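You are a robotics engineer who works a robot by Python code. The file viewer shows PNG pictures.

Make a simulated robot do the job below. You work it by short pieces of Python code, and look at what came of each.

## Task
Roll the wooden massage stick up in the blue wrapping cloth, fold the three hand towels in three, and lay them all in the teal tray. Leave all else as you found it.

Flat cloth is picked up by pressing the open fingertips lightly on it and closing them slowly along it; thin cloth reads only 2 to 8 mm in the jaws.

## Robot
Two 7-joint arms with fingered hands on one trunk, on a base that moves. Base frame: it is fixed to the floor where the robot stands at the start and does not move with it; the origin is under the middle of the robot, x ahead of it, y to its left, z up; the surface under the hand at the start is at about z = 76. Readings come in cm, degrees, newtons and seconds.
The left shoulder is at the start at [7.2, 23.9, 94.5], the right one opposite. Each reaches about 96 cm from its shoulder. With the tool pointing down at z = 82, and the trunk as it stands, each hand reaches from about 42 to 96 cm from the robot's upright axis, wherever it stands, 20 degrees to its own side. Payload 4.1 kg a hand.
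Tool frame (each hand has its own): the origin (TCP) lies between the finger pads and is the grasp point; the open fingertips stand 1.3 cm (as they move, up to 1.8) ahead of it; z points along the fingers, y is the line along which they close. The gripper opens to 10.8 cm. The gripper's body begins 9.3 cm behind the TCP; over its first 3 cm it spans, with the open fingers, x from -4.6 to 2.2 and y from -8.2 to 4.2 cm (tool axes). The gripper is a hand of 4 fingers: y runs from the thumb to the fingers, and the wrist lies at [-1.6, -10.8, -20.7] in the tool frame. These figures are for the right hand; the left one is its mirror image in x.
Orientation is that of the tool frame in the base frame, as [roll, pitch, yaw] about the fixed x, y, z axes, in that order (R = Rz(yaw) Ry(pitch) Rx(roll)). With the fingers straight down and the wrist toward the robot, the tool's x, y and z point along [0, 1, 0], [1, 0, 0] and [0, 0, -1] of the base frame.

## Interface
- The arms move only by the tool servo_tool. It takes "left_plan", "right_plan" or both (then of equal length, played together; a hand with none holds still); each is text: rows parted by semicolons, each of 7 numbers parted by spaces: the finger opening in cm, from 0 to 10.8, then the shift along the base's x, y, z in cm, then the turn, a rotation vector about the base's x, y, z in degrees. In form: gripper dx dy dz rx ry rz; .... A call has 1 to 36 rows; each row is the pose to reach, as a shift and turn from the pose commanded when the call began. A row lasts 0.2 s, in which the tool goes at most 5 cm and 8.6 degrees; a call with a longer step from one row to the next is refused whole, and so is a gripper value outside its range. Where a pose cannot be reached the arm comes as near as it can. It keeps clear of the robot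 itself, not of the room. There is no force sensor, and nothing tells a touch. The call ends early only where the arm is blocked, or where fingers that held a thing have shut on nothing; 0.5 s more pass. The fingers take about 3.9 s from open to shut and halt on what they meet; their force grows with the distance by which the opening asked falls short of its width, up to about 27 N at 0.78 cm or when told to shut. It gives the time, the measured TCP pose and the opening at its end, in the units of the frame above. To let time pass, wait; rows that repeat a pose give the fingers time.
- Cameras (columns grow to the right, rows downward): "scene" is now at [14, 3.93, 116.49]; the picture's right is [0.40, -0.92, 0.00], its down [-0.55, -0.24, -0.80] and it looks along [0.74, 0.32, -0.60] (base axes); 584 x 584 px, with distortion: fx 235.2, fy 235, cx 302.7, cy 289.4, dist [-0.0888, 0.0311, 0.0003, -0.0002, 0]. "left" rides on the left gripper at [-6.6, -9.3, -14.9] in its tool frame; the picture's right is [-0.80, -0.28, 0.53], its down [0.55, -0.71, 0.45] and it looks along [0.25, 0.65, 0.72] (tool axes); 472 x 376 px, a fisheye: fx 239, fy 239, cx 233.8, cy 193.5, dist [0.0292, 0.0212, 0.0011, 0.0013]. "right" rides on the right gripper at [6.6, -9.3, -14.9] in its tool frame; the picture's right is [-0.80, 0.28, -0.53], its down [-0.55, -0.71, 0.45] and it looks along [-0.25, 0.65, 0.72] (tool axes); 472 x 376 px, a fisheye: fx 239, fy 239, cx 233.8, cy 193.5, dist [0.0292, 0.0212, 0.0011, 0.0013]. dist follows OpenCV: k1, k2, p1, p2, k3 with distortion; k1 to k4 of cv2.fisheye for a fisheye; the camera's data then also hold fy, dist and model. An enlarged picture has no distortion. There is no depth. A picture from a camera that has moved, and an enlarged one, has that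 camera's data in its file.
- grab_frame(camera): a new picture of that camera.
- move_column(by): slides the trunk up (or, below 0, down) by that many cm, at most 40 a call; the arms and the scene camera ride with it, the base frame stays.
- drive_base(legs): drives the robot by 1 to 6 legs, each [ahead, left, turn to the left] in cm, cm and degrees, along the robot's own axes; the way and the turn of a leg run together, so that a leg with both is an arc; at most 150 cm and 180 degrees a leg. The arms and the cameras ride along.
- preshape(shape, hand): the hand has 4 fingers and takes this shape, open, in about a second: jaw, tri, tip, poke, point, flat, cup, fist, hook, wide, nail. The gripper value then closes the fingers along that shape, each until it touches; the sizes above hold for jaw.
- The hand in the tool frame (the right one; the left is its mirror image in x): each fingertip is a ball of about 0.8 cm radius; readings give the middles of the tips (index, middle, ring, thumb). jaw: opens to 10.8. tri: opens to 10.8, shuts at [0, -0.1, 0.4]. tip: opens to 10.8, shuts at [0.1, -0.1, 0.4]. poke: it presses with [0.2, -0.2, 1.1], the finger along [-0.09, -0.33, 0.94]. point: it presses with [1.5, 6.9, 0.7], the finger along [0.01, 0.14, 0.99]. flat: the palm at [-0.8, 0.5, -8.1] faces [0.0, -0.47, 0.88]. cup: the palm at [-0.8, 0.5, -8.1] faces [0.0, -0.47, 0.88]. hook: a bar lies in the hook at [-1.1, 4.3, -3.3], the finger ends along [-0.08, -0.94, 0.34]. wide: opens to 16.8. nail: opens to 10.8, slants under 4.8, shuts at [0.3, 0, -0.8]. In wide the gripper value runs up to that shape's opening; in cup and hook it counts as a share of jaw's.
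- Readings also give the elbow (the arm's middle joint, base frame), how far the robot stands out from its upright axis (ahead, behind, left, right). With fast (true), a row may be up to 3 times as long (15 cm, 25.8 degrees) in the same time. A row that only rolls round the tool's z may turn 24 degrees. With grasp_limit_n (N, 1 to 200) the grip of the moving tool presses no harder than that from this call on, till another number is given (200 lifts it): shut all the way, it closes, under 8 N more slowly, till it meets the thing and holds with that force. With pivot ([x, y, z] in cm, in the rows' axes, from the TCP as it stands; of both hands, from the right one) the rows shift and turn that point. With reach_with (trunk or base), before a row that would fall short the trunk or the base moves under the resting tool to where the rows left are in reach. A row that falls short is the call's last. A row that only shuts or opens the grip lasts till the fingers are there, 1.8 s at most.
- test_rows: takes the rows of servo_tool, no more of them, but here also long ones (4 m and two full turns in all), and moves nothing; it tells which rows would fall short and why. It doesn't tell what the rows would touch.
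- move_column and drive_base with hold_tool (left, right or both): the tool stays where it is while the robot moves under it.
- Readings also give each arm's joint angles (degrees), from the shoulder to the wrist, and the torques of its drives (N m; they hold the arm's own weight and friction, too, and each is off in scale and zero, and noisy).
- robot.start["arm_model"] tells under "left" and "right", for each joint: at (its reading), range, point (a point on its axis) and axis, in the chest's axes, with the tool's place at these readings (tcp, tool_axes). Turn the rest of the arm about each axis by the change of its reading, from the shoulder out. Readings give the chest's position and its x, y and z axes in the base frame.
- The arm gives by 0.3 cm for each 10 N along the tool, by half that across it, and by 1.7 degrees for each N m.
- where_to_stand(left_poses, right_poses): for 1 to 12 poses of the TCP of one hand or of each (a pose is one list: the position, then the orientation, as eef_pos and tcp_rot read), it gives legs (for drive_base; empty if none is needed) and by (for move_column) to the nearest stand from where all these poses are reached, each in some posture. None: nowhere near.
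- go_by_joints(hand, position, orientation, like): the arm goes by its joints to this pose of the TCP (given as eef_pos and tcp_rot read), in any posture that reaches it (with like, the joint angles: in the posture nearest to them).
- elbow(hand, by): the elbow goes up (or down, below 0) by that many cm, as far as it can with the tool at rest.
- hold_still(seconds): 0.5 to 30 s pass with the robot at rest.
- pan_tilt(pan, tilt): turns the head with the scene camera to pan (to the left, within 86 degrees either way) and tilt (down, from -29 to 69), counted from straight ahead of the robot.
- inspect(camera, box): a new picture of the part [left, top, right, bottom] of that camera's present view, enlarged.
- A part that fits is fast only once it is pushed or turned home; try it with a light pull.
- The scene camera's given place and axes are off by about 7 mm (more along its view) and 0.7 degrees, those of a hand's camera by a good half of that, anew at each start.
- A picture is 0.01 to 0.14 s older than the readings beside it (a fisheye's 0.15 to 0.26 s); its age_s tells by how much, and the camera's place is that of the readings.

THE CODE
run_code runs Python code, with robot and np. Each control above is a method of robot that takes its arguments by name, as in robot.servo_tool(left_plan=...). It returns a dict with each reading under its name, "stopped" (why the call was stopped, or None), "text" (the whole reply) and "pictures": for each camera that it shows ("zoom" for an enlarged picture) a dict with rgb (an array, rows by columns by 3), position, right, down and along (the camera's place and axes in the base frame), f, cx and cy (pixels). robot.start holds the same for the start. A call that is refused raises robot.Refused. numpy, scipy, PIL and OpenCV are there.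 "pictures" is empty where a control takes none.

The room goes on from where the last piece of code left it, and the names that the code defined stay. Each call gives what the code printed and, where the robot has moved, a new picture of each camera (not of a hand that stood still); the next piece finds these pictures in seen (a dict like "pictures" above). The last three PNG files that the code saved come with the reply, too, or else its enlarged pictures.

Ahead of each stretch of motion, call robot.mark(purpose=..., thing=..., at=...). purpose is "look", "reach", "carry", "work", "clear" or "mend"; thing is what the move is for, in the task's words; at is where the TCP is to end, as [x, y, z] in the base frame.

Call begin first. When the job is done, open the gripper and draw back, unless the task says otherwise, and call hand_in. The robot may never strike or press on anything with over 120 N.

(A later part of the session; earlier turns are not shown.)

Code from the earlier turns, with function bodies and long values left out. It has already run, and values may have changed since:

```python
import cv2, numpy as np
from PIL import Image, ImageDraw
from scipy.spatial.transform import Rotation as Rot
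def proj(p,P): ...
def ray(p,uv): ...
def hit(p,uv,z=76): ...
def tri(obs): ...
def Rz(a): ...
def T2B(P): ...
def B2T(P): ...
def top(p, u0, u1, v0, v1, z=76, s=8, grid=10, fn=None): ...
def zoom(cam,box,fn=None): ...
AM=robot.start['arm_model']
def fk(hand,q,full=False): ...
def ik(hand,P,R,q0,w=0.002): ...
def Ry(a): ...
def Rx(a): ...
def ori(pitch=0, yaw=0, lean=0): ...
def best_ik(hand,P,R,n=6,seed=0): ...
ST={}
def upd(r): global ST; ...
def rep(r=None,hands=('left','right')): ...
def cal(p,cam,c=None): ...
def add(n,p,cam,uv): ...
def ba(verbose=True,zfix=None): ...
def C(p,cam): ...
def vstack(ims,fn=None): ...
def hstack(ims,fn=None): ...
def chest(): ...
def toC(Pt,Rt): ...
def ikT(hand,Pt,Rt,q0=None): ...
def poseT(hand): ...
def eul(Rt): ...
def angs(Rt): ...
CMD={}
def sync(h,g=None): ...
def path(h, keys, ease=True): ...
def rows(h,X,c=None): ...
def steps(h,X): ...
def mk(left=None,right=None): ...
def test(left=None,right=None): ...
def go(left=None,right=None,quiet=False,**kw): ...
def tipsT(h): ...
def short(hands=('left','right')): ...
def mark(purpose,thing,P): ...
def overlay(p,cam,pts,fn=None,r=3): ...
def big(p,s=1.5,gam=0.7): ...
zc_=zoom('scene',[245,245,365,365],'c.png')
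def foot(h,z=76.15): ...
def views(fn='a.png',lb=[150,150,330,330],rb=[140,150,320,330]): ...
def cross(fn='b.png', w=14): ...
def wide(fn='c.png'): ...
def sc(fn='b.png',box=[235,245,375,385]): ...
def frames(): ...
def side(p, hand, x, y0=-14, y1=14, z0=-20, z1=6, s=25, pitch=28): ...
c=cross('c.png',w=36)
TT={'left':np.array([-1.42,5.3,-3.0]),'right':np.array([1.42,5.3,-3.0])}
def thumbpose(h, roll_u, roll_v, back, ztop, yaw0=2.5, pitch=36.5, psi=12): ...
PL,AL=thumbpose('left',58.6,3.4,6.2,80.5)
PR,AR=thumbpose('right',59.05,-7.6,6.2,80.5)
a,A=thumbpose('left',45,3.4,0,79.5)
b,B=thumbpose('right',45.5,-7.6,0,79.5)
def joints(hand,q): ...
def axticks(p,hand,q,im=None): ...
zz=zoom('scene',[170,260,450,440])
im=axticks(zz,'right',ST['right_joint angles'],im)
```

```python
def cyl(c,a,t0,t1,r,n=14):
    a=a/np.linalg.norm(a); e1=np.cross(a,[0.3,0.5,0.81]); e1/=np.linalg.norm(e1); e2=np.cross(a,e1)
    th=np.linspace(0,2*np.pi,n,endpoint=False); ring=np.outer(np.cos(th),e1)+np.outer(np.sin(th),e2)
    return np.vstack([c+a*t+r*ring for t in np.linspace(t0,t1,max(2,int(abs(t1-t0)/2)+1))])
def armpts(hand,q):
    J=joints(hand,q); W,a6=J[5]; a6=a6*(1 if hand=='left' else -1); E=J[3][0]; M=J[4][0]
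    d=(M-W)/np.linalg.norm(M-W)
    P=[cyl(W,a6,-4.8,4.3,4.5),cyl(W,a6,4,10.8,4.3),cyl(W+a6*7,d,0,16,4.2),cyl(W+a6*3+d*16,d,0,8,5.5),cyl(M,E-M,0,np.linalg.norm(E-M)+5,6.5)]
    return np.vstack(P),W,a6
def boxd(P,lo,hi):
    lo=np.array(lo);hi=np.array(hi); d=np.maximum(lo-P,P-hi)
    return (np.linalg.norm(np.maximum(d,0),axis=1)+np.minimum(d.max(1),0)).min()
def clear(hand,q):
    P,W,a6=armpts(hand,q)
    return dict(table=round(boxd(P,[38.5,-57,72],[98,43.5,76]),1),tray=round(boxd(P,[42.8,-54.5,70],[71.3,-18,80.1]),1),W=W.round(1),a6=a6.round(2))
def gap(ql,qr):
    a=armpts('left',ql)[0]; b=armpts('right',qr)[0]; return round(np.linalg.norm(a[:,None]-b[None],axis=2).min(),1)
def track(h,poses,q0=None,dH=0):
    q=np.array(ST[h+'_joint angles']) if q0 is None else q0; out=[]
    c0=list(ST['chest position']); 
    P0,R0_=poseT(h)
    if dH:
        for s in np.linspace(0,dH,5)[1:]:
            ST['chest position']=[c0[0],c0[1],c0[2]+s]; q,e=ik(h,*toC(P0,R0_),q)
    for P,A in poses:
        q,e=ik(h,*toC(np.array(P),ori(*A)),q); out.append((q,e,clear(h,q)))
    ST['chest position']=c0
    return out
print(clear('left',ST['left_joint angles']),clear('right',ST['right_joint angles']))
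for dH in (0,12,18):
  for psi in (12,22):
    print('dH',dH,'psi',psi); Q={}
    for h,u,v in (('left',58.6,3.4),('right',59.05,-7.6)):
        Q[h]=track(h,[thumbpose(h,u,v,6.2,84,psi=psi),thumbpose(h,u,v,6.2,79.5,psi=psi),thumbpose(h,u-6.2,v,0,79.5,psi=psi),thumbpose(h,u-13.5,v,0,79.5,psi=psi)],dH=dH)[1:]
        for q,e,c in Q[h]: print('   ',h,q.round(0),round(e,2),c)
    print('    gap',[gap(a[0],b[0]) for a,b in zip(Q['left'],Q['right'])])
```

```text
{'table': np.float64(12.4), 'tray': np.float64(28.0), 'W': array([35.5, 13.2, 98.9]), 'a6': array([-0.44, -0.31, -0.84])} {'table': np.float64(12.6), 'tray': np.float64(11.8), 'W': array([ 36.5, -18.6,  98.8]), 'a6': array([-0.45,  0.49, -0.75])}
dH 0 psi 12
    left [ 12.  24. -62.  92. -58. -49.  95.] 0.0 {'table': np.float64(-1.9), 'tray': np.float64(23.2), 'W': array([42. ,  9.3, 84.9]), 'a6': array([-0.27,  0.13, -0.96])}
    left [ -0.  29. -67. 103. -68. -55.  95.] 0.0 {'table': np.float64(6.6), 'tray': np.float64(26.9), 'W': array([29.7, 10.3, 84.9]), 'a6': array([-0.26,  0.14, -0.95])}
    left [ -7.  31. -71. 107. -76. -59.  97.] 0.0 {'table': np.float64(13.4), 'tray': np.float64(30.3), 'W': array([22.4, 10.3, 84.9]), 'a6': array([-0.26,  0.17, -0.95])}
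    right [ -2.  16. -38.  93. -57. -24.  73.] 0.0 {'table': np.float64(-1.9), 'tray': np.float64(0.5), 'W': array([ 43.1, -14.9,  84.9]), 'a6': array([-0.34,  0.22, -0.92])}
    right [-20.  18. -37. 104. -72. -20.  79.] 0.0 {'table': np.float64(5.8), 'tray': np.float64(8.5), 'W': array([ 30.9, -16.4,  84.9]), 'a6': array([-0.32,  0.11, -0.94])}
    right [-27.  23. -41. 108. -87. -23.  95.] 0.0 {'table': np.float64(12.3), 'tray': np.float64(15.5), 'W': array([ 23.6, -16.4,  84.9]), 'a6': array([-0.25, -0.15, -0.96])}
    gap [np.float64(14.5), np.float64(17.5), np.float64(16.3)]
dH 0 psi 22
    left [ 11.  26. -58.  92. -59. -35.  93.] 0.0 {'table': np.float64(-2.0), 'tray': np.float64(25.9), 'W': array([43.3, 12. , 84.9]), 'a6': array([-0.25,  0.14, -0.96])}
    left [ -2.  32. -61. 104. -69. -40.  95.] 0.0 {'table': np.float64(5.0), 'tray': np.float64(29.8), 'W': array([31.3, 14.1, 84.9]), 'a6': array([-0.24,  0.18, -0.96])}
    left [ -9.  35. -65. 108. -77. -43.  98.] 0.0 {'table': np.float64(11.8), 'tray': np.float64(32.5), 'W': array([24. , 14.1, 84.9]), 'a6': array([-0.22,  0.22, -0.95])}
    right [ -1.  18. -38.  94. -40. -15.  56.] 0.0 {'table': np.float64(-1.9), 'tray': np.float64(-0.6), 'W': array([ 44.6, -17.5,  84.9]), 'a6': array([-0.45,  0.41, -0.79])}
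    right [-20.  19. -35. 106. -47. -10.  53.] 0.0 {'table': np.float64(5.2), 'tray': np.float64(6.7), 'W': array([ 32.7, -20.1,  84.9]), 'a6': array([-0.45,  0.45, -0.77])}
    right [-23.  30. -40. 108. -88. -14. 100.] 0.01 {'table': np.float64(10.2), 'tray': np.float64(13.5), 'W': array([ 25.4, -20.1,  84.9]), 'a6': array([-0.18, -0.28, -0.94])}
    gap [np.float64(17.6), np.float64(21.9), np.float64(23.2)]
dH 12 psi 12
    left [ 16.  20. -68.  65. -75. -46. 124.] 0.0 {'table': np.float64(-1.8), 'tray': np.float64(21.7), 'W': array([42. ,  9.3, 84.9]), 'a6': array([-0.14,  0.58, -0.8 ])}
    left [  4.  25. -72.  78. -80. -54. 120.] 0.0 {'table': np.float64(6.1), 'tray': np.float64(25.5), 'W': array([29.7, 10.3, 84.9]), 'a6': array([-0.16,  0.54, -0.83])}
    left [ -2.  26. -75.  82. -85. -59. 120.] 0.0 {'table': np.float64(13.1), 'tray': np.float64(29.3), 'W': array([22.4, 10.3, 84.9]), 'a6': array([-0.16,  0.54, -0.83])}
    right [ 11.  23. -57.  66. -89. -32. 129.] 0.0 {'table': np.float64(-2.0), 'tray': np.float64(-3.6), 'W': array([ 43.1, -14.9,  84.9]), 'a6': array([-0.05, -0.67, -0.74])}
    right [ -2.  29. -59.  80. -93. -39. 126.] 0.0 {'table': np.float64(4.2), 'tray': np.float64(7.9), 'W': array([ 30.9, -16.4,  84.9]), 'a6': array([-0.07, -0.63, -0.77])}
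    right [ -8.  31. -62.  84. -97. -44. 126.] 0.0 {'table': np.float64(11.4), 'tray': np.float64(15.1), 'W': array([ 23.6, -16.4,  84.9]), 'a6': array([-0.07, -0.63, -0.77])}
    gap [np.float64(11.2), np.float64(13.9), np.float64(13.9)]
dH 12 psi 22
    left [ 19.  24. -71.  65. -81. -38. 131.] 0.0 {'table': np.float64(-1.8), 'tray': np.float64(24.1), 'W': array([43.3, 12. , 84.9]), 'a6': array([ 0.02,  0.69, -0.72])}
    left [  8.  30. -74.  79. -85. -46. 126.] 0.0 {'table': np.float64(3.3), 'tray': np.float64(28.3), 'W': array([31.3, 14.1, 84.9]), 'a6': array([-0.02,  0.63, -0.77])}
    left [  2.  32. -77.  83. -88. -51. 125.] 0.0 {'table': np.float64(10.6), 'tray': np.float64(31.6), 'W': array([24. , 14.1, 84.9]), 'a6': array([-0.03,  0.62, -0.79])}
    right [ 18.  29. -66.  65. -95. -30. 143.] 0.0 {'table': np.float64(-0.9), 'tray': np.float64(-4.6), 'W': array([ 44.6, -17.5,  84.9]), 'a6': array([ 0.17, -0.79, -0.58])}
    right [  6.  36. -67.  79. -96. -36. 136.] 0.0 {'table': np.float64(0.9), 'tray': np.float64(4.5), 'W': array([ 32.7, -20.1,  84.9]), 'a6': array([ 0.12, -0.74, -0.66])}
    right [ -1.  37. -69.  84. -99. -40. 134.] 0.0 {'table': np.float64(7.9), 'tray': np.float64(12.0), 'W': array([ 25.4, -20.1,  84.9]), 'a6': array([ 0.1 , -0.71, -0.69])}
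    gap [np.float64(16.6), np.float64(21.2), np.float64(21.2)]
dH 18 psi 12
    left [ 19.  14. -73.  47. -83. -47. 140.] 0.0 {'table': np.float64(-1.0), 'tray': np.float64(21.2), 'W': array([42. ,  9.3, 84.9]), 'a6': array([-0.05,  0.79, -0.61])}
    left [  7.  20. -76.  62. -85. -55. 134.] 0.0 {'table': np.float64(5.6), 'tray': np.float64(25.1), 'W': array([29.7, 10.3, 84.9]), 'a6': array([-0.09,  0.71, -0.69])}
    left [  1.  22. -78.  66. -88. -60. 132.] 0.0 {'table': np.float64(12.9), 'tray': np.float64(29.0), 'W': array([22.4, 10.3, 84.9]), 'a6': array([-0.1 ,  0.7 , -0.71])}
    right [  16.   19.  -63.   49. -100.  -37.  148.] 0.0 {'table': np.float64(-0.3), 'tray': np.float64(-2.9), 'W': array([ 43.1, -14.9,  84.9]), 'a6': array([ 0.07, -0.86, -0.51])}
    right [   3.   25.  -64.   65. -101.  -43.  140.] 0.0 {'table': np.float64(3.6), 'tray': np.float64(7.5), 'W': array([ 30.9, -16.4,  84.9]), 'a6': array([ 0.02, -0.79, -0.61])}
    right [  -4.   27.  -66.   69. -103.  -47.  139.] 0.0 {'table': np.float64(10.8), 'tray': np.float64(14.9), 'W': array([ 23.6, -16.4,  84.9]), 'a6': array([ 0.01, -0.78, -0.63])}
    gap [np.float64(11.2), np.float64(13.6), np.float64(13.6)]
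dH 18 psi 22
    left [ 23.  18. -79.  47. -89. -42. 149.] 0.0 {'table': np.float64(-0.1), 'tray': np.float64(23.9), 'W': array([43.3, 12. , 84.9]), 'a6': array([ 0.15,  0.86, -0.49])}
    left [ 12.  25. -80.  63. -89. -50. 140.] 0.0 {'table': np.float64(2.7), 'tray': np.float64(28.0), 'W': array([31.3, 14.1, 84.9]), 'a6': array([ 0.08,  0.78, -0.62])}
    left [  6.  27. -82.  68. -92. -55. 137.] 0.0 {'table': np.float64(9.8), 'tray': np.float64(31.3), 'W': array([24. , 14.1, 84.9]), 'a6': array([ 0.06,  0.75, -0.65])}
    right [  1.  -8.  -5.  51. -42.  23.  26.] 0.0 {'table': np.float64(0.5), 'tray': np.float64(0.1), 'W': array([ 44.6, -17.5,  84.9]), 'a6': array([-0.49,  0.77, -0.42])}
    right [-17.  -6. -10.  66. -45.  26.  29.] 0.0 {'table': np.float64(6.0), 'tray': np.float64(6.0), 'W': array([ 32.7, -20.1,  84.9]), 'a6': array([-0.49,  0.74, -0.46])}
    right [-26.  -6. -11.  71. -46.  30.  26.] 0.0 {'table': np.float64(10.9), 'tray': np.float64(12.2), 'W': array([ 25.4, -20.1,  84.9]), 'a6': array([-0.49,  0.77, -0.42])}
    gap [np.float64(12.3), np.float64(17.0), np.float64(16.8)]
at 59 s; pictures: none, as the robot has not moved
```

```python
def thumbpose(h,roll_u,roll_v,back,zc,rad,yaw0=2.5,pitch=20,psi=12):
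    # thumb's underside touches a roll (centre roll_u, zc; radius rad) 'back' cm behind the thumb's tip
    A=[pitch,yaw0+(-psi if h=='left' else psi),0]; R=ori(*A); s=np.radians(36.5-pitch)
    f=Rz(A[1])@[np.cos(s),0,-np.sin(s)]; ax=Rz(yaw0)@[0,1,0]; n=np.cross(f,ax); n/=np.linalg.norm(n)
    tip=np.array([roll_u,roll_v,zc])+n*(rad+0.8)+f*back
    return tip-R@TT[h],A
for pitch in (22,18):
  for psi in (12,20):
    print('pitch',pitch,'psi',psi); Q={}
    for h,u,v in (('left',58.6,3.4),('right',59.05,-7.6)):
        ps=[thumbpose(h,u,v,6,77.7,5,psi=psi,pitch=pitch),thumbpose(h,u,v,6,77.7,1.8,psi=psi,pitch=pitch),thumbpose(h,u-6,v,0,77.7,1.8,psi=psi,pitch=pitch),thumbpose(h,u-6,v,6,77.7,1.8,psi=psi,pitch=pitch),thumbpose(h,u-13.5,v,0,77.7,1.8,psi=psi,pitch=pitch)]
        Q[h]=track(h,ps)[1:]
        for (q,e,c),p in zip(Q[h],ps[1:]): print('   ',h,p[0],q.round(0),round(e,2),c['table'],c['tray'],c['W'],c['a6'])
    print('    gap',[float(gap(a[0],b[0])) for a,b in zip(Q['left'],Q['right'])])
```

```text
pitch 22 psi 12
    left [61.49  4.5  73.94] [ 13.  24. -61. 100. -33. -56.  74.] 0.0 1.8 21.2 [44.2  9.  89.1] [-0.53 -0.19 -0.82]
    left [49.76  5.46 75.45] [  1.  28. -66. 114. -43. -63.  74.] 0.0 8.7 26.3 [32.5 10.  90.6] [-0.53 -0.19 -0.82]
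    left [55.49  4.5  73.94] [  7.  25. -63. 106. -39. -59.  75.] 0.0 3.0 22.9 [38.2  9.  89.1] [-0.53 -0.18 -0.83]
    left [42.26  5.46 75.45] [ -7.  29. -70. 117. -53. -64.  76.] 0.0 14.8 30.2 [25.  10.  90.6] [-0.53 -0.15 -0.83]
    right [62.02 -8.44 73.94] [  6.  23. -49. 102. -27. -45.  57.] 0.0 2.3 2.7 [ 45.2 -14.5  89.1] [-0.56  0.41 -0.72]
    right [50.4  -9.89 75.45] [ -9.  27. -52. 116. -37. -48.  58.] 0.0 8.5 9.5 [ 33.6 -15.9  90.6] [-0.56  0.41 -0.73]
    right [56.02 -8.44 73.94] [ -2.  24. -50. 108. -33. -46.  58.] 0.0 3.2 5.4 [ 39.2 -14.5  89.1] [-0.56  0.4  -0.73]
    right [42.9  -9.89 75.45] [-19.  29. -54. 120. -47. -45.  61.] 0.0 14.2 15.2 [ 26.1 -15.9  90.6] [-0.56  0.36 -0.75]
    gap [9.3, 11.6, 9.4, 12.5]
pitch 22 psi 20
    left [61.64  4.18 73.94] [ 15.  27. -62. 100. -29. -49.  71.] 0.0 1.8 23.3 [45.2 11.1 89.1] [-0.56 -0.17 -0.81]
    left [50.1   5.92 75.44] [  2.  32. -65. 115. -39. -55.  71.] 0.0 8.1 28.5 [33.6 12.8 90.6] [-0.56 -0.17 -0.81]
    left [55.64  4.18 73.94] [  8.  28. -64. 107. -35. -52.  71.] 0.0 2.7 24.7 [39.2 11.1 89.1] [-0.56 -0.16 -0.81]
    left [42.6   5.92 75.44] [ -6.  34. -69. 119. -49. -56.  73.] 0.0 14.0 32.0 [26.1 12.8 90.6] [-0.56 -0.13 -0.82]
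    right [62.15 -8.11 73.94] [  8.  27. -51. 102. -20. -39.  53.] 0.0 2.5 1.6 [ 46.3 -16.4  89.1] [-0.61  0.4  -0.69]
    right [ 50.78 -10.33  75.44] [ -6.  32. -52. 117. -29. -42.  53.] 0.0 8.0 8.3 [ 35.  -18.6  90.6] [-0.61  0.39 -0.69]
    right [56.15 -8.11 73.94] [  1.  28. -52. 109. -26. -41.  53.] 0.0 3.2 4.1 [ 40.3 -16.4  89.1] [-0.61  0.39 -0.69]
    right [ 43.28 -10.33  75.44] [-17.  33. -53. 122. -39. -39.  54.] 0.0 13.4 13.9 [ 27.5 -18.6  90.6] [-0.61  0.38 -0.7 ]
    gap [13.5, 17.5, 13.6, 18.0]
pitch 18 psi 12
    left [61.23  4.58 73.77] [ 14.  24. -61. 101. -27. -59.  71.] 0.0 3.0 20.6 [45.   8.9 90.1] [-0.59 -0.24 -0.77]
    left [49.62  5.52 75.67] [  3.  28. -66. 116. -37. -66.  70.] 0.0 9.5 25.7 [33.4  9.9 92. ] [-0.59 -0.24 -0.77]
    left [55.23  4.58 73.77] [  8.  25. -63. 107. -33. -62.  71.] 0.0 4.0 22.3 [39.   8.9 90.1] [-0.59 -0.23 -0.78]
    left [42.12  5.52 75.67] [ -5.  29. -70. 120. -47. -68.  72.] 0.0 15.3 29.9 [25.9  9.9 92. ] [-0.59 -0.21 -0.78]
    right [61.77 -8.54 73.77] [  8.  24. -50. 103. -21. -50.  55.] 0.0 3.7 3.2 [ 46.  -14.3  90.1] [-0.6   0.44 -0.67]
    right [50.26 -9.97 75.67] [ -6.  28. -53. 119. -31. -54.  55.] 0.0 9.4 10.1 [ 34.5 -15.7  92. ] [-0.6   0.44 -0.67]
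    right [55.77 -8.54 73.77] [  1.  25. -52. 110. -27. -51.  55.] 0.0 4.3 6.0 [ 40.  -14.3  90.1] [-0.6   0.43 -0.67]
    right [42.76 -9.97 75.67] [-16.  30. -56. 123. -40. -52.  57.] 0.0 14.7 15.3 [ 27.  -15.7  92. ] [-0.6   0.41 -0.69]
    gap [8.2, 10.5, 8.4, 11.1]
pitch 18 psi 20
    left [61.4   4.32 73.75] [ 16.  27. -62. 102. -22. -53.  67.] 0.0 3.1 22.7 [46.  10.9 90.1] [-0.62 -0.21 -0.75]
    left [49.98  6.03 75.66] [  4.  32. -66. 117. -32. -59.  67.] 0.0 9.0 27.9 [34.5 12.6 92. ] [-0.62 -0.21 -0.75]
    left [55.4   4.32 73.75] [ 10.  29. -64. 108. -28. -56.  68.] 0.0 3.8 24.2 [40.  10.9 90.1] [-0.62 -0.2  -0.76]
    left [42.48  6.03 75.66] [ -4.  34. -70. 122. -42. -60.  69.] 0.0 14.6 31.6 [27.  12.6 92. ] [-0.62 -0.19 -0.76]
    right [61.92 -8.27 73.75] [ 10.  28. -52. 104. -14. -44.  51.] 0.0 3.9 2.3 [ 47.1 -16.1  90.1] [-0.65  0.42 -0.63]
    right [ 50.66 -10.45  75.66] [ -4.  34. -54. 120. -23. -48.  51.] 0.0 9.0 9.0 [ 35.9 -18.3  92. ] [-0.65  0.41 -0.64]
    right [55.92 -8.27 73.75] [  3.  29. -53. 111. -20. -46.  51.] 0.0 4.4 4.8 [ 41.1 -16.1  90.1] [-0.65  0.41 -0.64]
    right [ 43.16 -10.45  75.66] [-14.  34. -55. 125. -33. -46.  52.] 0.0 14.0 14.1 [ 28.4 -18.3  92. ] [-0.65  0.4  -0.65]
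    gap [12.5, 16.4, 12.6, 16.8]
at 59 s; pictures: none, as the robot has not moved
```

```python
PL,AL=thumbpose('left',58.6,3.4,5.6,77.7,3.0); PR,AR=thumbpose('right',59.05,-7.6,5.6,77.7,3.0); print(PL,PR)
mark('reach','blue wrapping cloth',PL)
r=go(left=[(6,PL+[-1.5,0.8,4],AL,10.8),(11,PL,AL,10.8)],right=[(6,PR+[-1.5,-0.8,4],AR,10.8),(11,PR,AR,10.8)])
for h in ('left','right'): print(h,clear(h,ST[h+'_joint angles']),tipsT(h))
sc(); wide()
```

```text
[61.33  4.62 75.11] [61.88 -8.57 75.11]
t 61.5 left P [61.37  4.66 75.04] A [20.1 -9.4  0.1] err [ 0.04  0.04 -0.07] w 0.0 cmd 10.8 q [ 14  24 -61 103 -29 -60  71] tq [10.72  0.77  3.84  8.77 -1.81  0.56  0.05]
     tool tips [[-1.32, 10.34, -2.55], [1.07, 11.4, -2.11], [3.5, 10.48, -2.57], [-1.44, 5.33, -3.02]] tip z [80.19 80.14 80.26 78.91]
t 61.5 right P [61.85 -8.61 75.1 ] A [20.4 14.3  0.2] err [-0.02 -0.04 -0.01] w 0.0 cmd 10.8 q [  7  25 -50 106 -24 -49  56] tq [11.03  1.19  4.88  9.17 -1.42  0.73  0.11]
     tool tips [[1.17, 10.36, -2.61], [-1.03, 11.45, -2.12], [-3.45, 10.49, -2.53], [1.46, 5.45, -2.94]] tip z [80.36 80.27 80.32 78.96]
left {'table': np.float64(3.8), 'tray': np.float64(20.8), 'W': array([44.4,  8.9, 90.9]), 'a6': array([-0.56, -0.23, -0.8 ])} [[69.87  1.9  80.99]
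 [71.39  4.07 80.94]
 [70.78  6.64 81.06]
 [65.05  2.58 79.71]]
right {'table': np.float64(4.2), 'tray': np.float64(3.5), 'W': array([ 45.2, -14.7,  90.8]), 'a6': array([-0.57,  0.43, -0.7 ])} [[70.1  -5.33 81.16]
 [71.8  -7.16 81.07]
 [71.38 -9.77 81.12]
 [65.45 -6.21 79.76]]
at 61 s; pictures: scene, right, left, b.png, c.png
```

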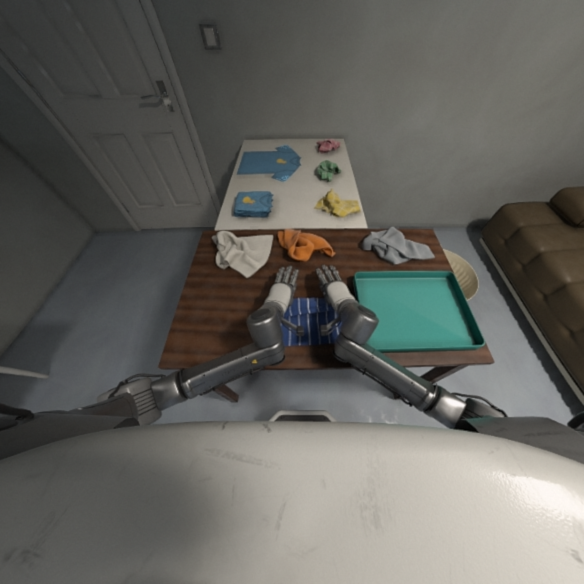

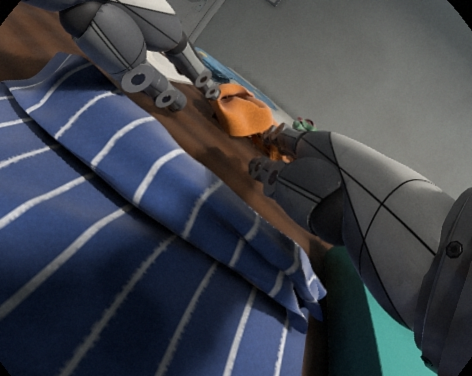

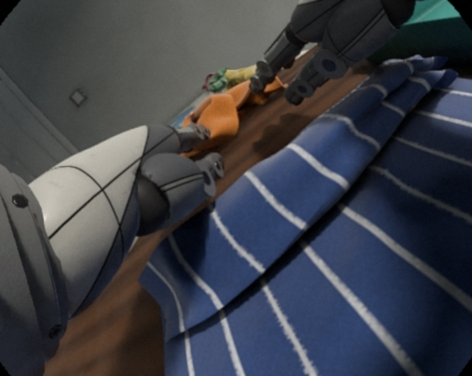

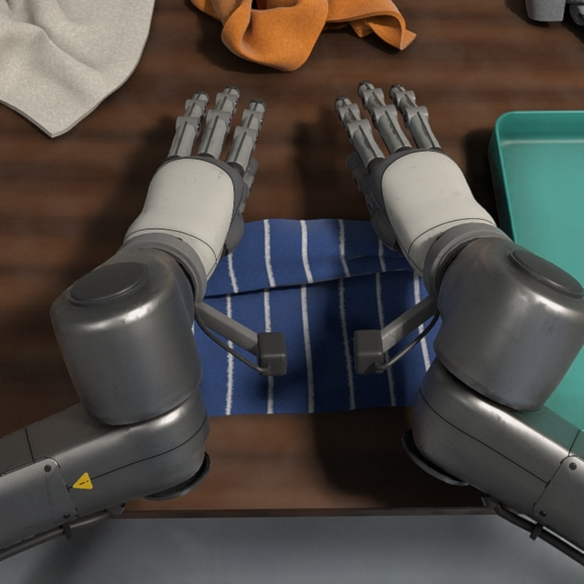

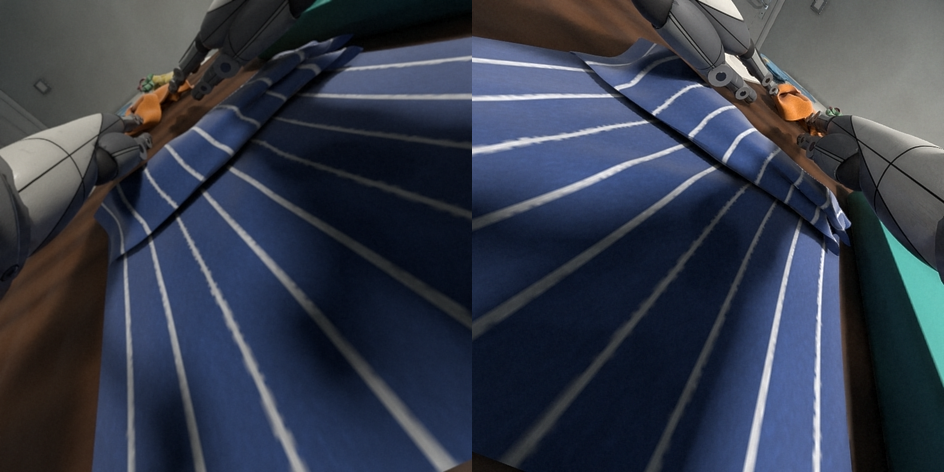

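```python
PL,AL=thumbpose('left',58.6,3.4,5.6,77.7,1.75); PR,AR=thumbpose('right',59.05,-7.6,5.6,77.7,1.75)
mark('work','blue wrapping cloth',PL)
r=go(left=[(5,PL,AL,10.8)],right=[(5,PR,AR,10.8)])
sc(); wide()
```

```text
t 62.9 left P [61.06  4.69 73.82] A [20.  -9.3  0. ] err [ 0.09  0.09 -0.1 ] w 0.0 cmd 10.8 q [ 13  24 -61 101 -30 -58  72] tq [10.72 -0.18  3.54  8.39 -1.69  0.52  0.06]
     tool tips [[-1.32, 10.34, -2.55], [1.07, 11.4, -2.11], [3.5, 10.48, -2.57], [-1.37, 5.46, -2.95]] tip z [78.95 78.9  79.02 77.66]
t 62.9 right P [61.47 -8.59 73.9 ] A [20.4 14.3  0.2] err [-0.05 -0.   -0.02] w 0.0 cmd 10.8 q [  6  24 -50 104 -25 -48  57] tq [10.6   1.97  4.8   9.66 -1.18  0.59  0.09]
     tool tips [[1.17, 10.36, -2.61], [-1.03, 11.45, -2.12], [-3.45, 10.49, -2.53], [1.46, 5.45, -2.94]] tip z [79.16 79.07 79.12 77.76]
at 63 s; pictures: scene, right, left, b.png, c.png
```

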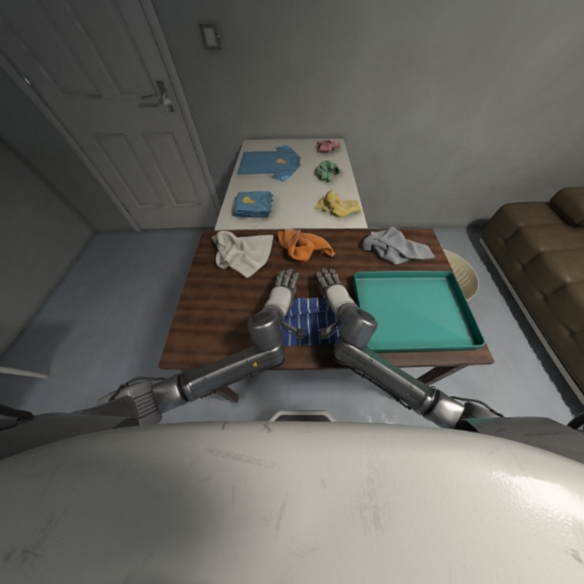

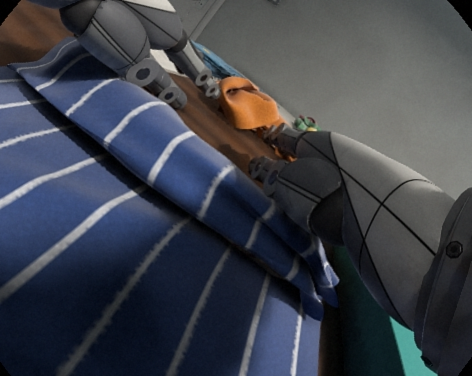

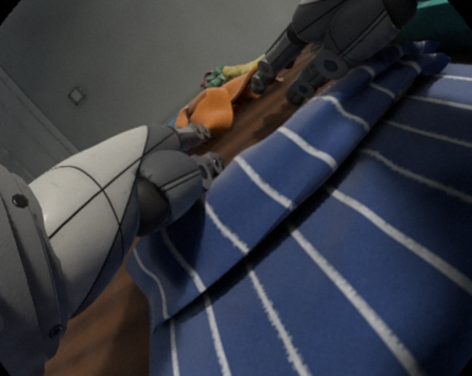

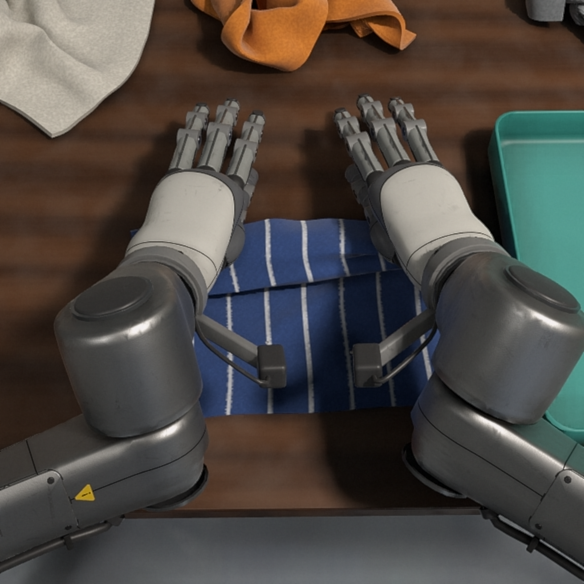

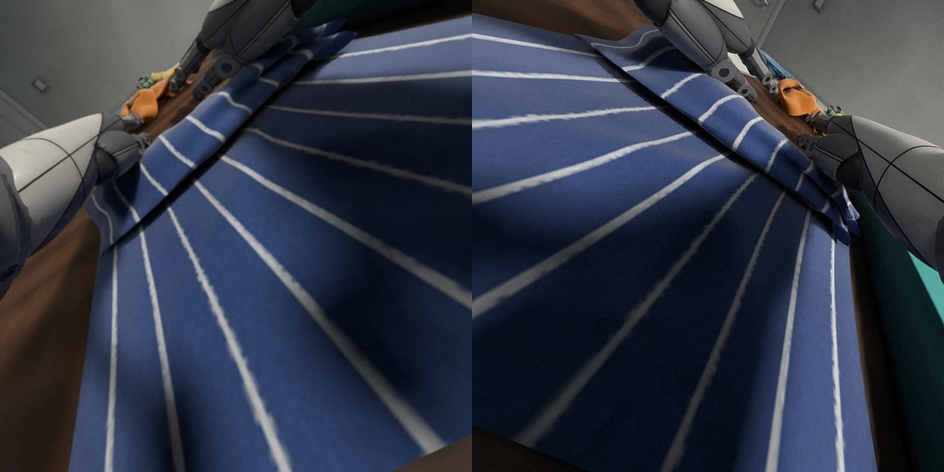

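```python
PL,AL=thumbpose('left',58.6,3.4,5.6,77.7,1.4); PR,AR=thumbpose('right',59.05,-7.6,5.6,77.7,1.3)
r=go(left=[(2,PL,AL,10.8)],right=[(2,PR,AR,10.8)])
a=zoom('left',[200,30,440,270]); b=zoom('right',[30,30,270,270]); hstack([big(a),big(b)],'a.png')
```

```text
t 63.7 left P [60.89  4.67 73.65] A [20.1 -9.3 -0.1] err [0.03 0.08 0.07] w 0.0 cmd 10.8 q [ 13  24 -61 101 -31 -58  72] tq [ 9.16  0.58  2.89  7.61 -0.85  0.42 -0.05]
     tool tips [[-1.32, 10.34, -2.55], [1.07, 11.4, -2.11], [3.5, 10.48, -2.57], [-1.39, 5.44, -3.19]] tip z [78.8  78.75 78.86 77.72]
t 63.7 right P [61.33 -8.6  73.64] A [20.4 14.3  0.3] err [-0.06 -0.01  0.15] w 0.0 cmd 10.8 q [  6  24 -50 103 -25 -47  57] tq [ 8.39  1.61  2.59  7.81 -0.76  0.34 -0.1 ]
     tool tips [[1.17, 10.36, -2.61], [-1.03, 11.45, -2.12], [-3.45, 10.49, -2.53], [1.36, 5.37, -3.16]] tip z [78.9  78.81 78.85 77.68]
at 64 s; pictures: scene, a.png
```

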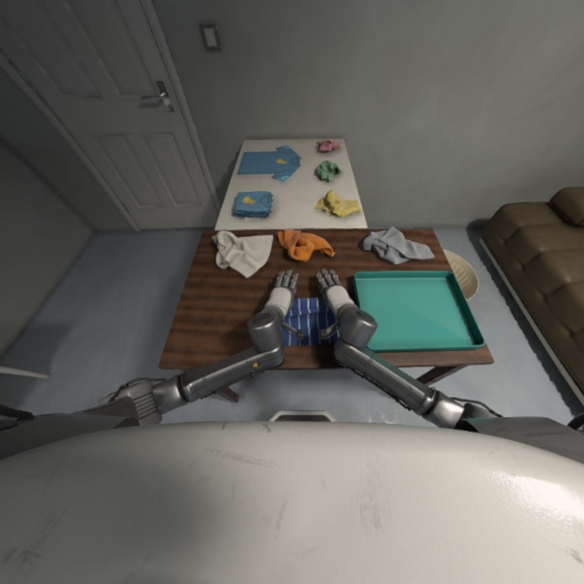

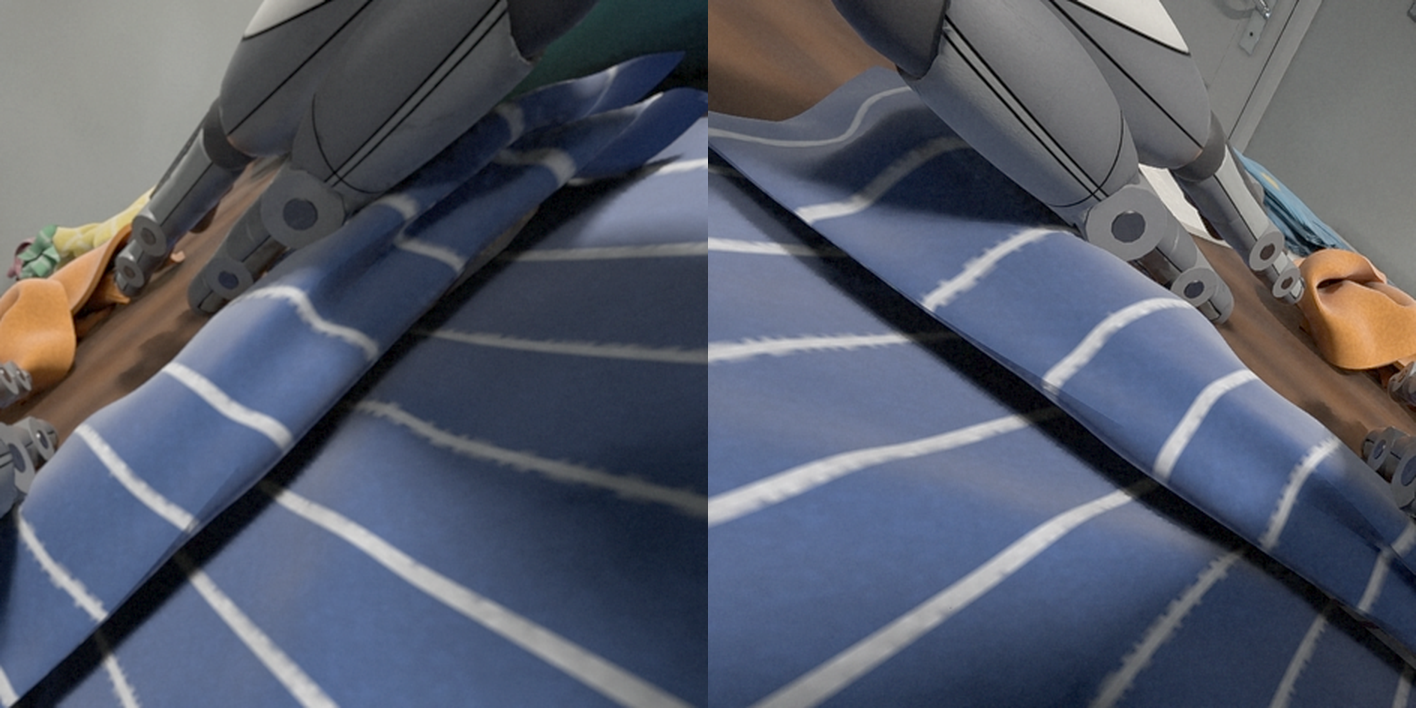

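```python
def stroke(d,extra=0,yaw=2.5,s=16.8):
    s=np.radians(s); return Rz(yaw)@np.array([-d*(1+np.cos(s)),0,d*np.sin(s)+extra])
D=stroke(3,-0.1)
mark('work','blue wrapping cloth',CMD['left'][:3]+D)
r=go(left=[(10,CMD['left'][:3]+D,None,10.8)],right=[(10,CMD['right'][:3]+D,None,10.8)])
a=zoom('left',[200,30,440,270]); b=zoom('right',[30,30,270,270]); hstack([big(a),big(b)],'a.png'); sc()
```

```text
t 66.2 left P [55.06  4.41 74.24] A [20.1 -9.4  0.1] err [ 0.06  0.07 -0.11] w 0.0 cmd 10.8 q [  7  25 -64 108 -36 -62  72] tq [ 7.89 -0.27  3.35  9.51 -1.7   0.41  0.03]
     tool tips [[-1.32, 10.34, -2.55], [1.07, 11.4, -2.11], [3.5, 10.48, -2.57], [-1.34, 5.36, -3.0]] tip z [79.39 79.34 79.46 78.1 ]
t 66.2 right P [55.51 -8.9  74.2 ] A [20.1 14.3 -0.1] err [-0.01 -0.05 -0.05] w 0.0 cmd 10.8 q [ -1  25 -51 111 -30 -49  56] tq [ 7.05  0.72  4.03  9.11 -1.33  0.69  0.12]
     tool tips [[1.17, 10.36, -2.61], [-1.03, 11.45, -2.12], [-3.45, 10.49, -2.53], [1.45, 5.4, -2.99]] tip z [79.41 79.33 79.39 78.06]
at 67 s; pictures: scene, right, left, a.png, b.png
```

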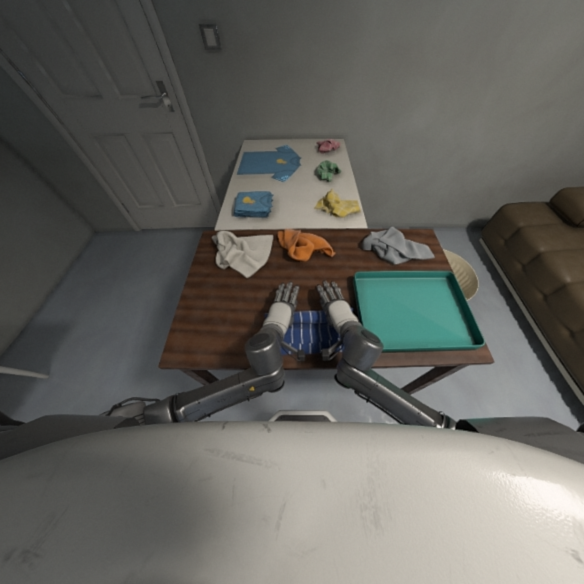

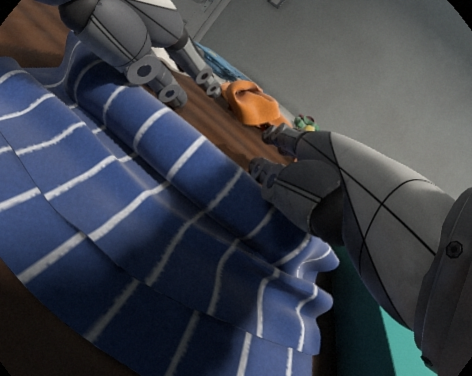

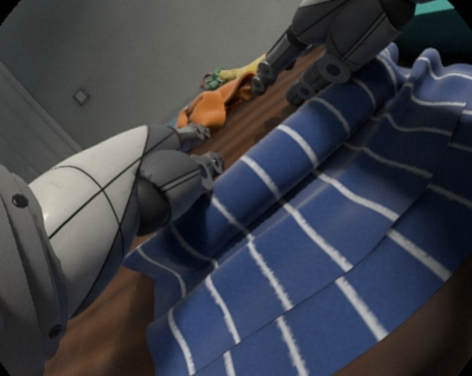

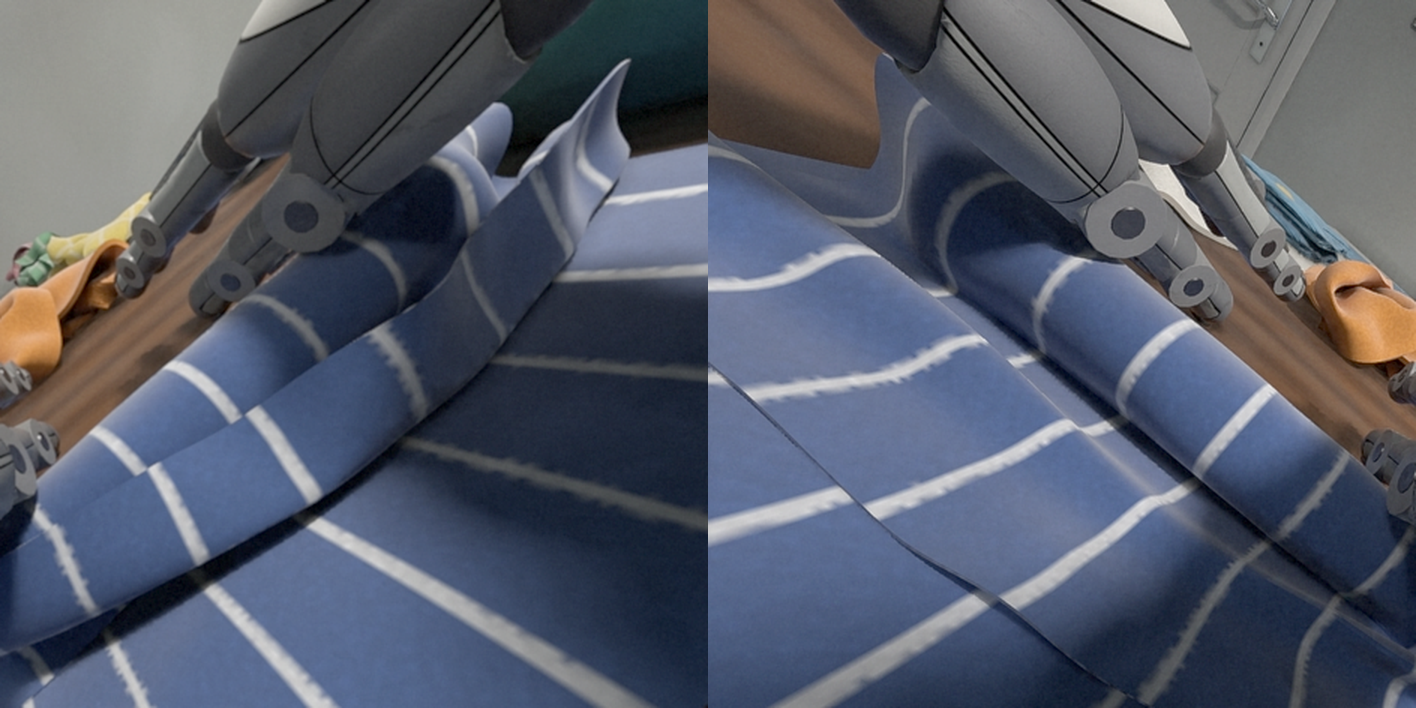

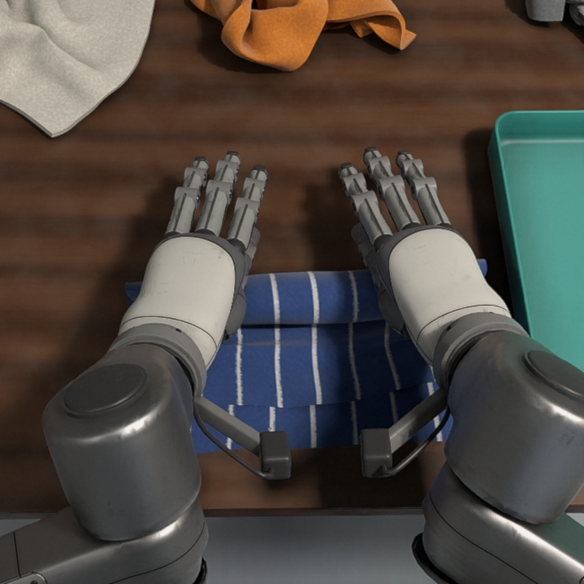

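```python
zs1=zoom('scene',[255,280,355,380],'b.png'); a=zoom('left',[120,20,472,372]); b=zoom('right',[0,20,352,372]); hstack([big(a),big(b)],'c.png')
hstack([top(C(zs1,'scene'),38,62,-18,15,z=76.4,s=16,grid=2),top(C(a,'left'),38,62,-18,15,z=76.4,s=16,grid=2),top(C(b,'right'),38,62,-18,15,z=76.4,s=16,grid=2)],'a.png')
```

```text
at 67 s; pictures: b.png, c.png, a.png
```

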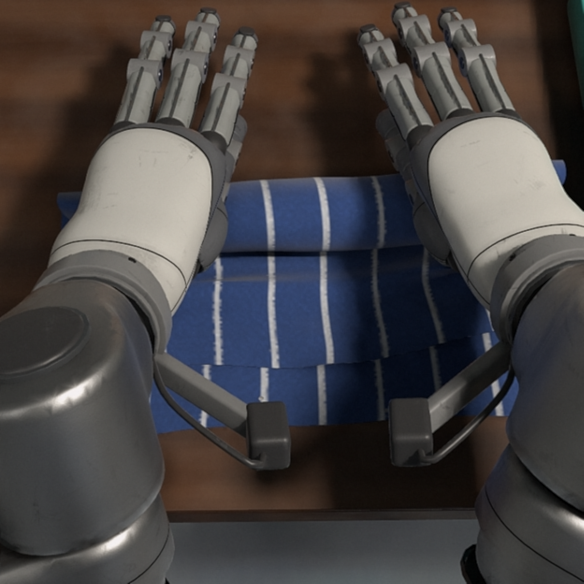

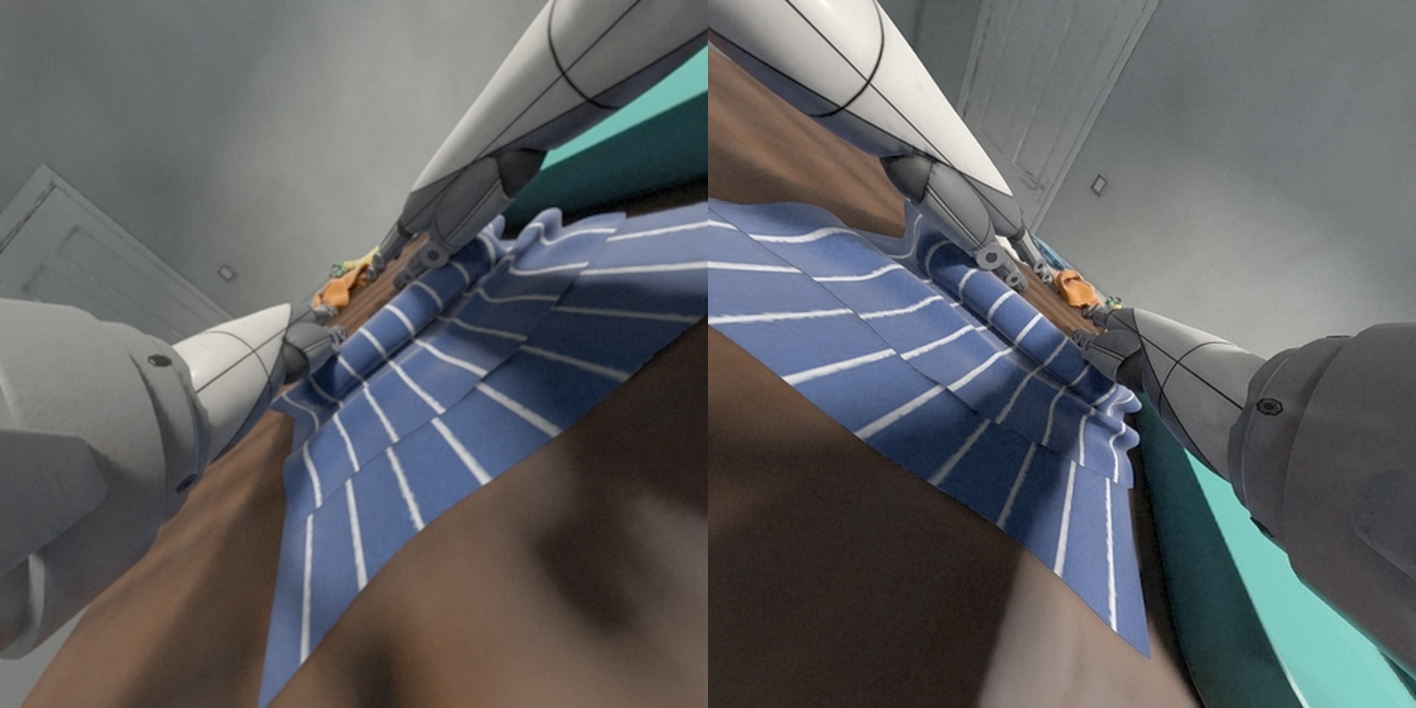

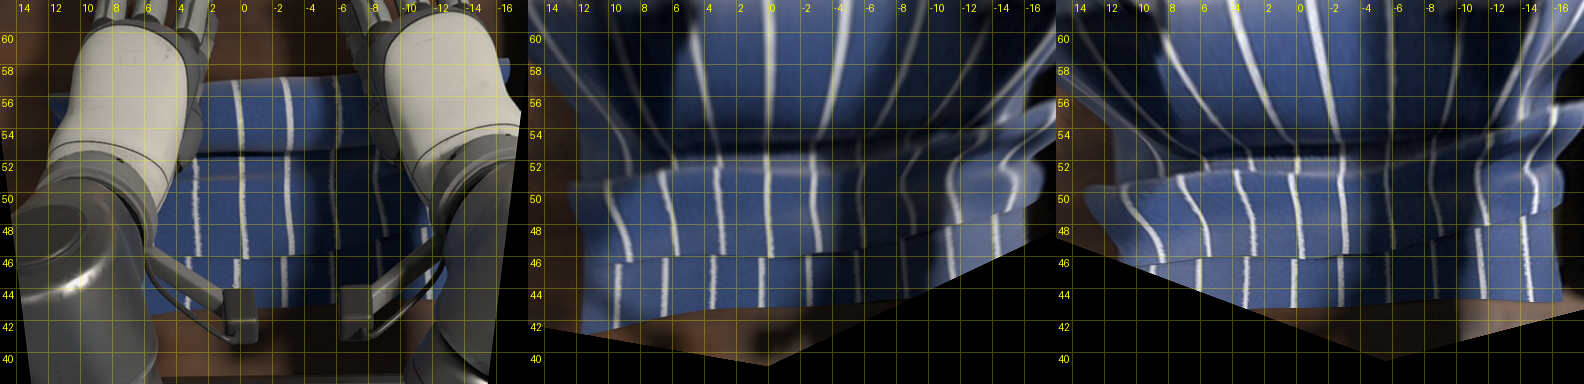

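```python
CMD['left'][:3]+=[0.05,0.07,-0.09]; CMD['right'][:3]+=[-0.03,-0.03,-0.03]
def rollstroke(u,back0,d,rad,yaw=2.5,lift=1.2,pitch=20,n=None,v=-2.1,extra=0,run=True):
    # from wherever the thumbs are: rise, shift, press at back0 on a roll whose middle is at u, roll it by d toward the robot
    K={}
    for h,dv in (('left',5.5),('right',-5.5)):
        uu=u-dv*np.tan(np.radians(yaw))
        P1,A=thumbpose(h,uu,v+dv,back0,77.7,rad,yaw0=yaw,pitch=pitch)
        c=CMD[h][:3]; dist=np.linalg.norm(P1-c); m=max(2,int(round(dist/2.2)))
        nn=n or int(round(abs(d)*2.6))+1
        K[h]=[(2,c+[0,0,lift]+(P1-c)*0.12,None,10.8),(2+m,P1+[0,0,lift]-(P1-c)*0.08,A,10.8),(5+m,P1,A,10.8),(5+m+nn,P1+stroke(d,extra,yaw,(36.5-pitch)*1.02),A,10.8)]
    if K['left'][-1][0]!=K['right'][-1][0]:
        K['right']=[(a[0],)+b[1:] for a,b in zip(K['left'],K['right'])]
    for h in K:
        t=track(h,[(k[1],k[2] or CMD[h][3:6]) for k in K[h][1:]]); print(h,[(float(c['table']),float(c['tray'])) for q,e,c in t],[round(e,2) for q,e,c in t])
    return K
K=rollstroke(54.2,0.5,-4.8,1.35); print(K['left'])
K2=rollstroke(59,0.5,-4.8,1.35)
```

```text
left [(7.9, 24.7), (7.4, 25.0), (2.1, 22.4)] [0.0, 0.0, 0.0]
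right [(7.8, 9.1), (7.2, 8.4), (2.7, 2.7)] [0.0, 0.0, 0.0]
[(2, array([54.61,  4.53, 75.55]), None, 10.8), (4, array([51.68,  5.32, 76.13]), [20, -9.5, 0], 10.8), (7, array([51.39,  5.4 , 74.98]), [20, -9.5, 0], 10.8), (20, array([60.78,  5.81, 73.59]), [20, -9.5, 0], 10.8)]
left [(5.1, 22.8), (4.0, 22.9), (2.1, 21.8)] [0.0, 0.0, 0.0]
right [(5.7, 6.5), (4.5, 5.4), (2.8, 0.8)] [0.0, 0.0, 0.0]
at 67 s; pictures: none, as the robot has not moved
```

```python
mark('mend','blue wrapping cloth',K['left'][-1][1])
r=go(left=K['left'],right=K['right'])
def rollview(u0=38,u1=70):
    zs1=zoom('scene',[255,265,355,365],'b.png'); a=zoom('left',[150,20,472,342]); b=zoom('right',[0,20,322,342]); hstack([big(a),big(b)],'c.png')
    hstack([top(C(zs1,'scene'),u0,u1,-18,15,z=76.4,s=16,grid=2),top(C(a,'left'),u0,u1,-18,15,z=76.4,s=16,grid=2),top(C(b,'right'),u0,u1,-18,15,z=76.4,s=16,grid=2)],'a.png')
```

```text
t 71.3 left P [60.79  5.83 73.59] A [20.1 -9.4  0.1] err [ 0.01  0.02 -0.  ] w 0.0 cmd 10.8 q [ 13  25 -61 102 -31 -58  73] tq [10.39  0.54  3.9   9.   -1.77  0.49  0.08]
     tool tips [[-1.32, 10.34, -2.55], [1.07, 11.4, -2.11], [3.5, 10.48, -2.57], [-1.39, 5.3, -2.85]] tip z [78.74 78.69 78.81 77.29]
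t 71.3 right P [61.44 -9.37 73.59] A [20.1 14.3 -0.2] err [-0.    0.04 -0.  ] w 0.0 cmd 10.8 q [  6  25 -50 104 -25 -47  57] tq [ 9.21  1.36  4.75  9.2  -1.35  0.83  0.11]
     tool tips [[1.17, 10.36, -2.61], [-1.03, 11.45, -2.12], [-3.45, 10.49, -2.53], [1.43, 5.33, -3.02]] tip z [78.8  78.72 78.78 77.45]
at 71 s; pictures: scene, right, left
```

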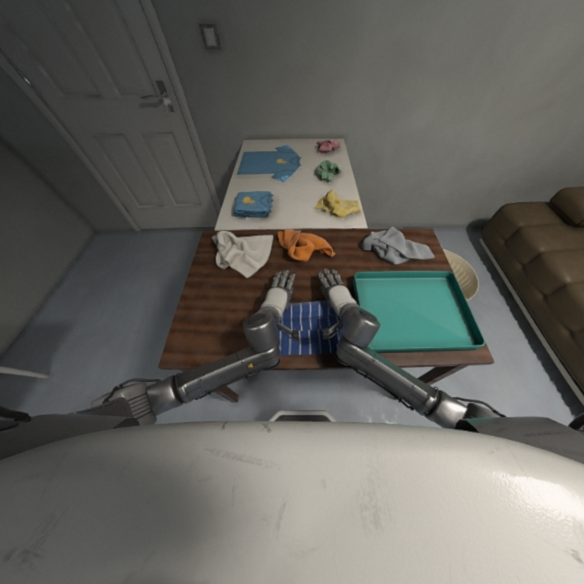

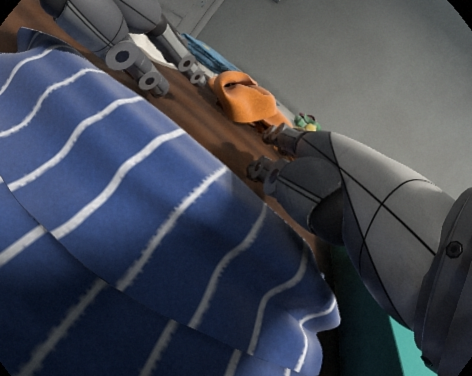

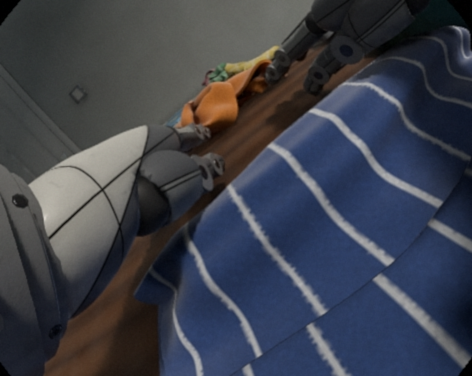

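```python
rollview()
```

```text
at 71 s; pictures: b.png, c.png, a.png
```

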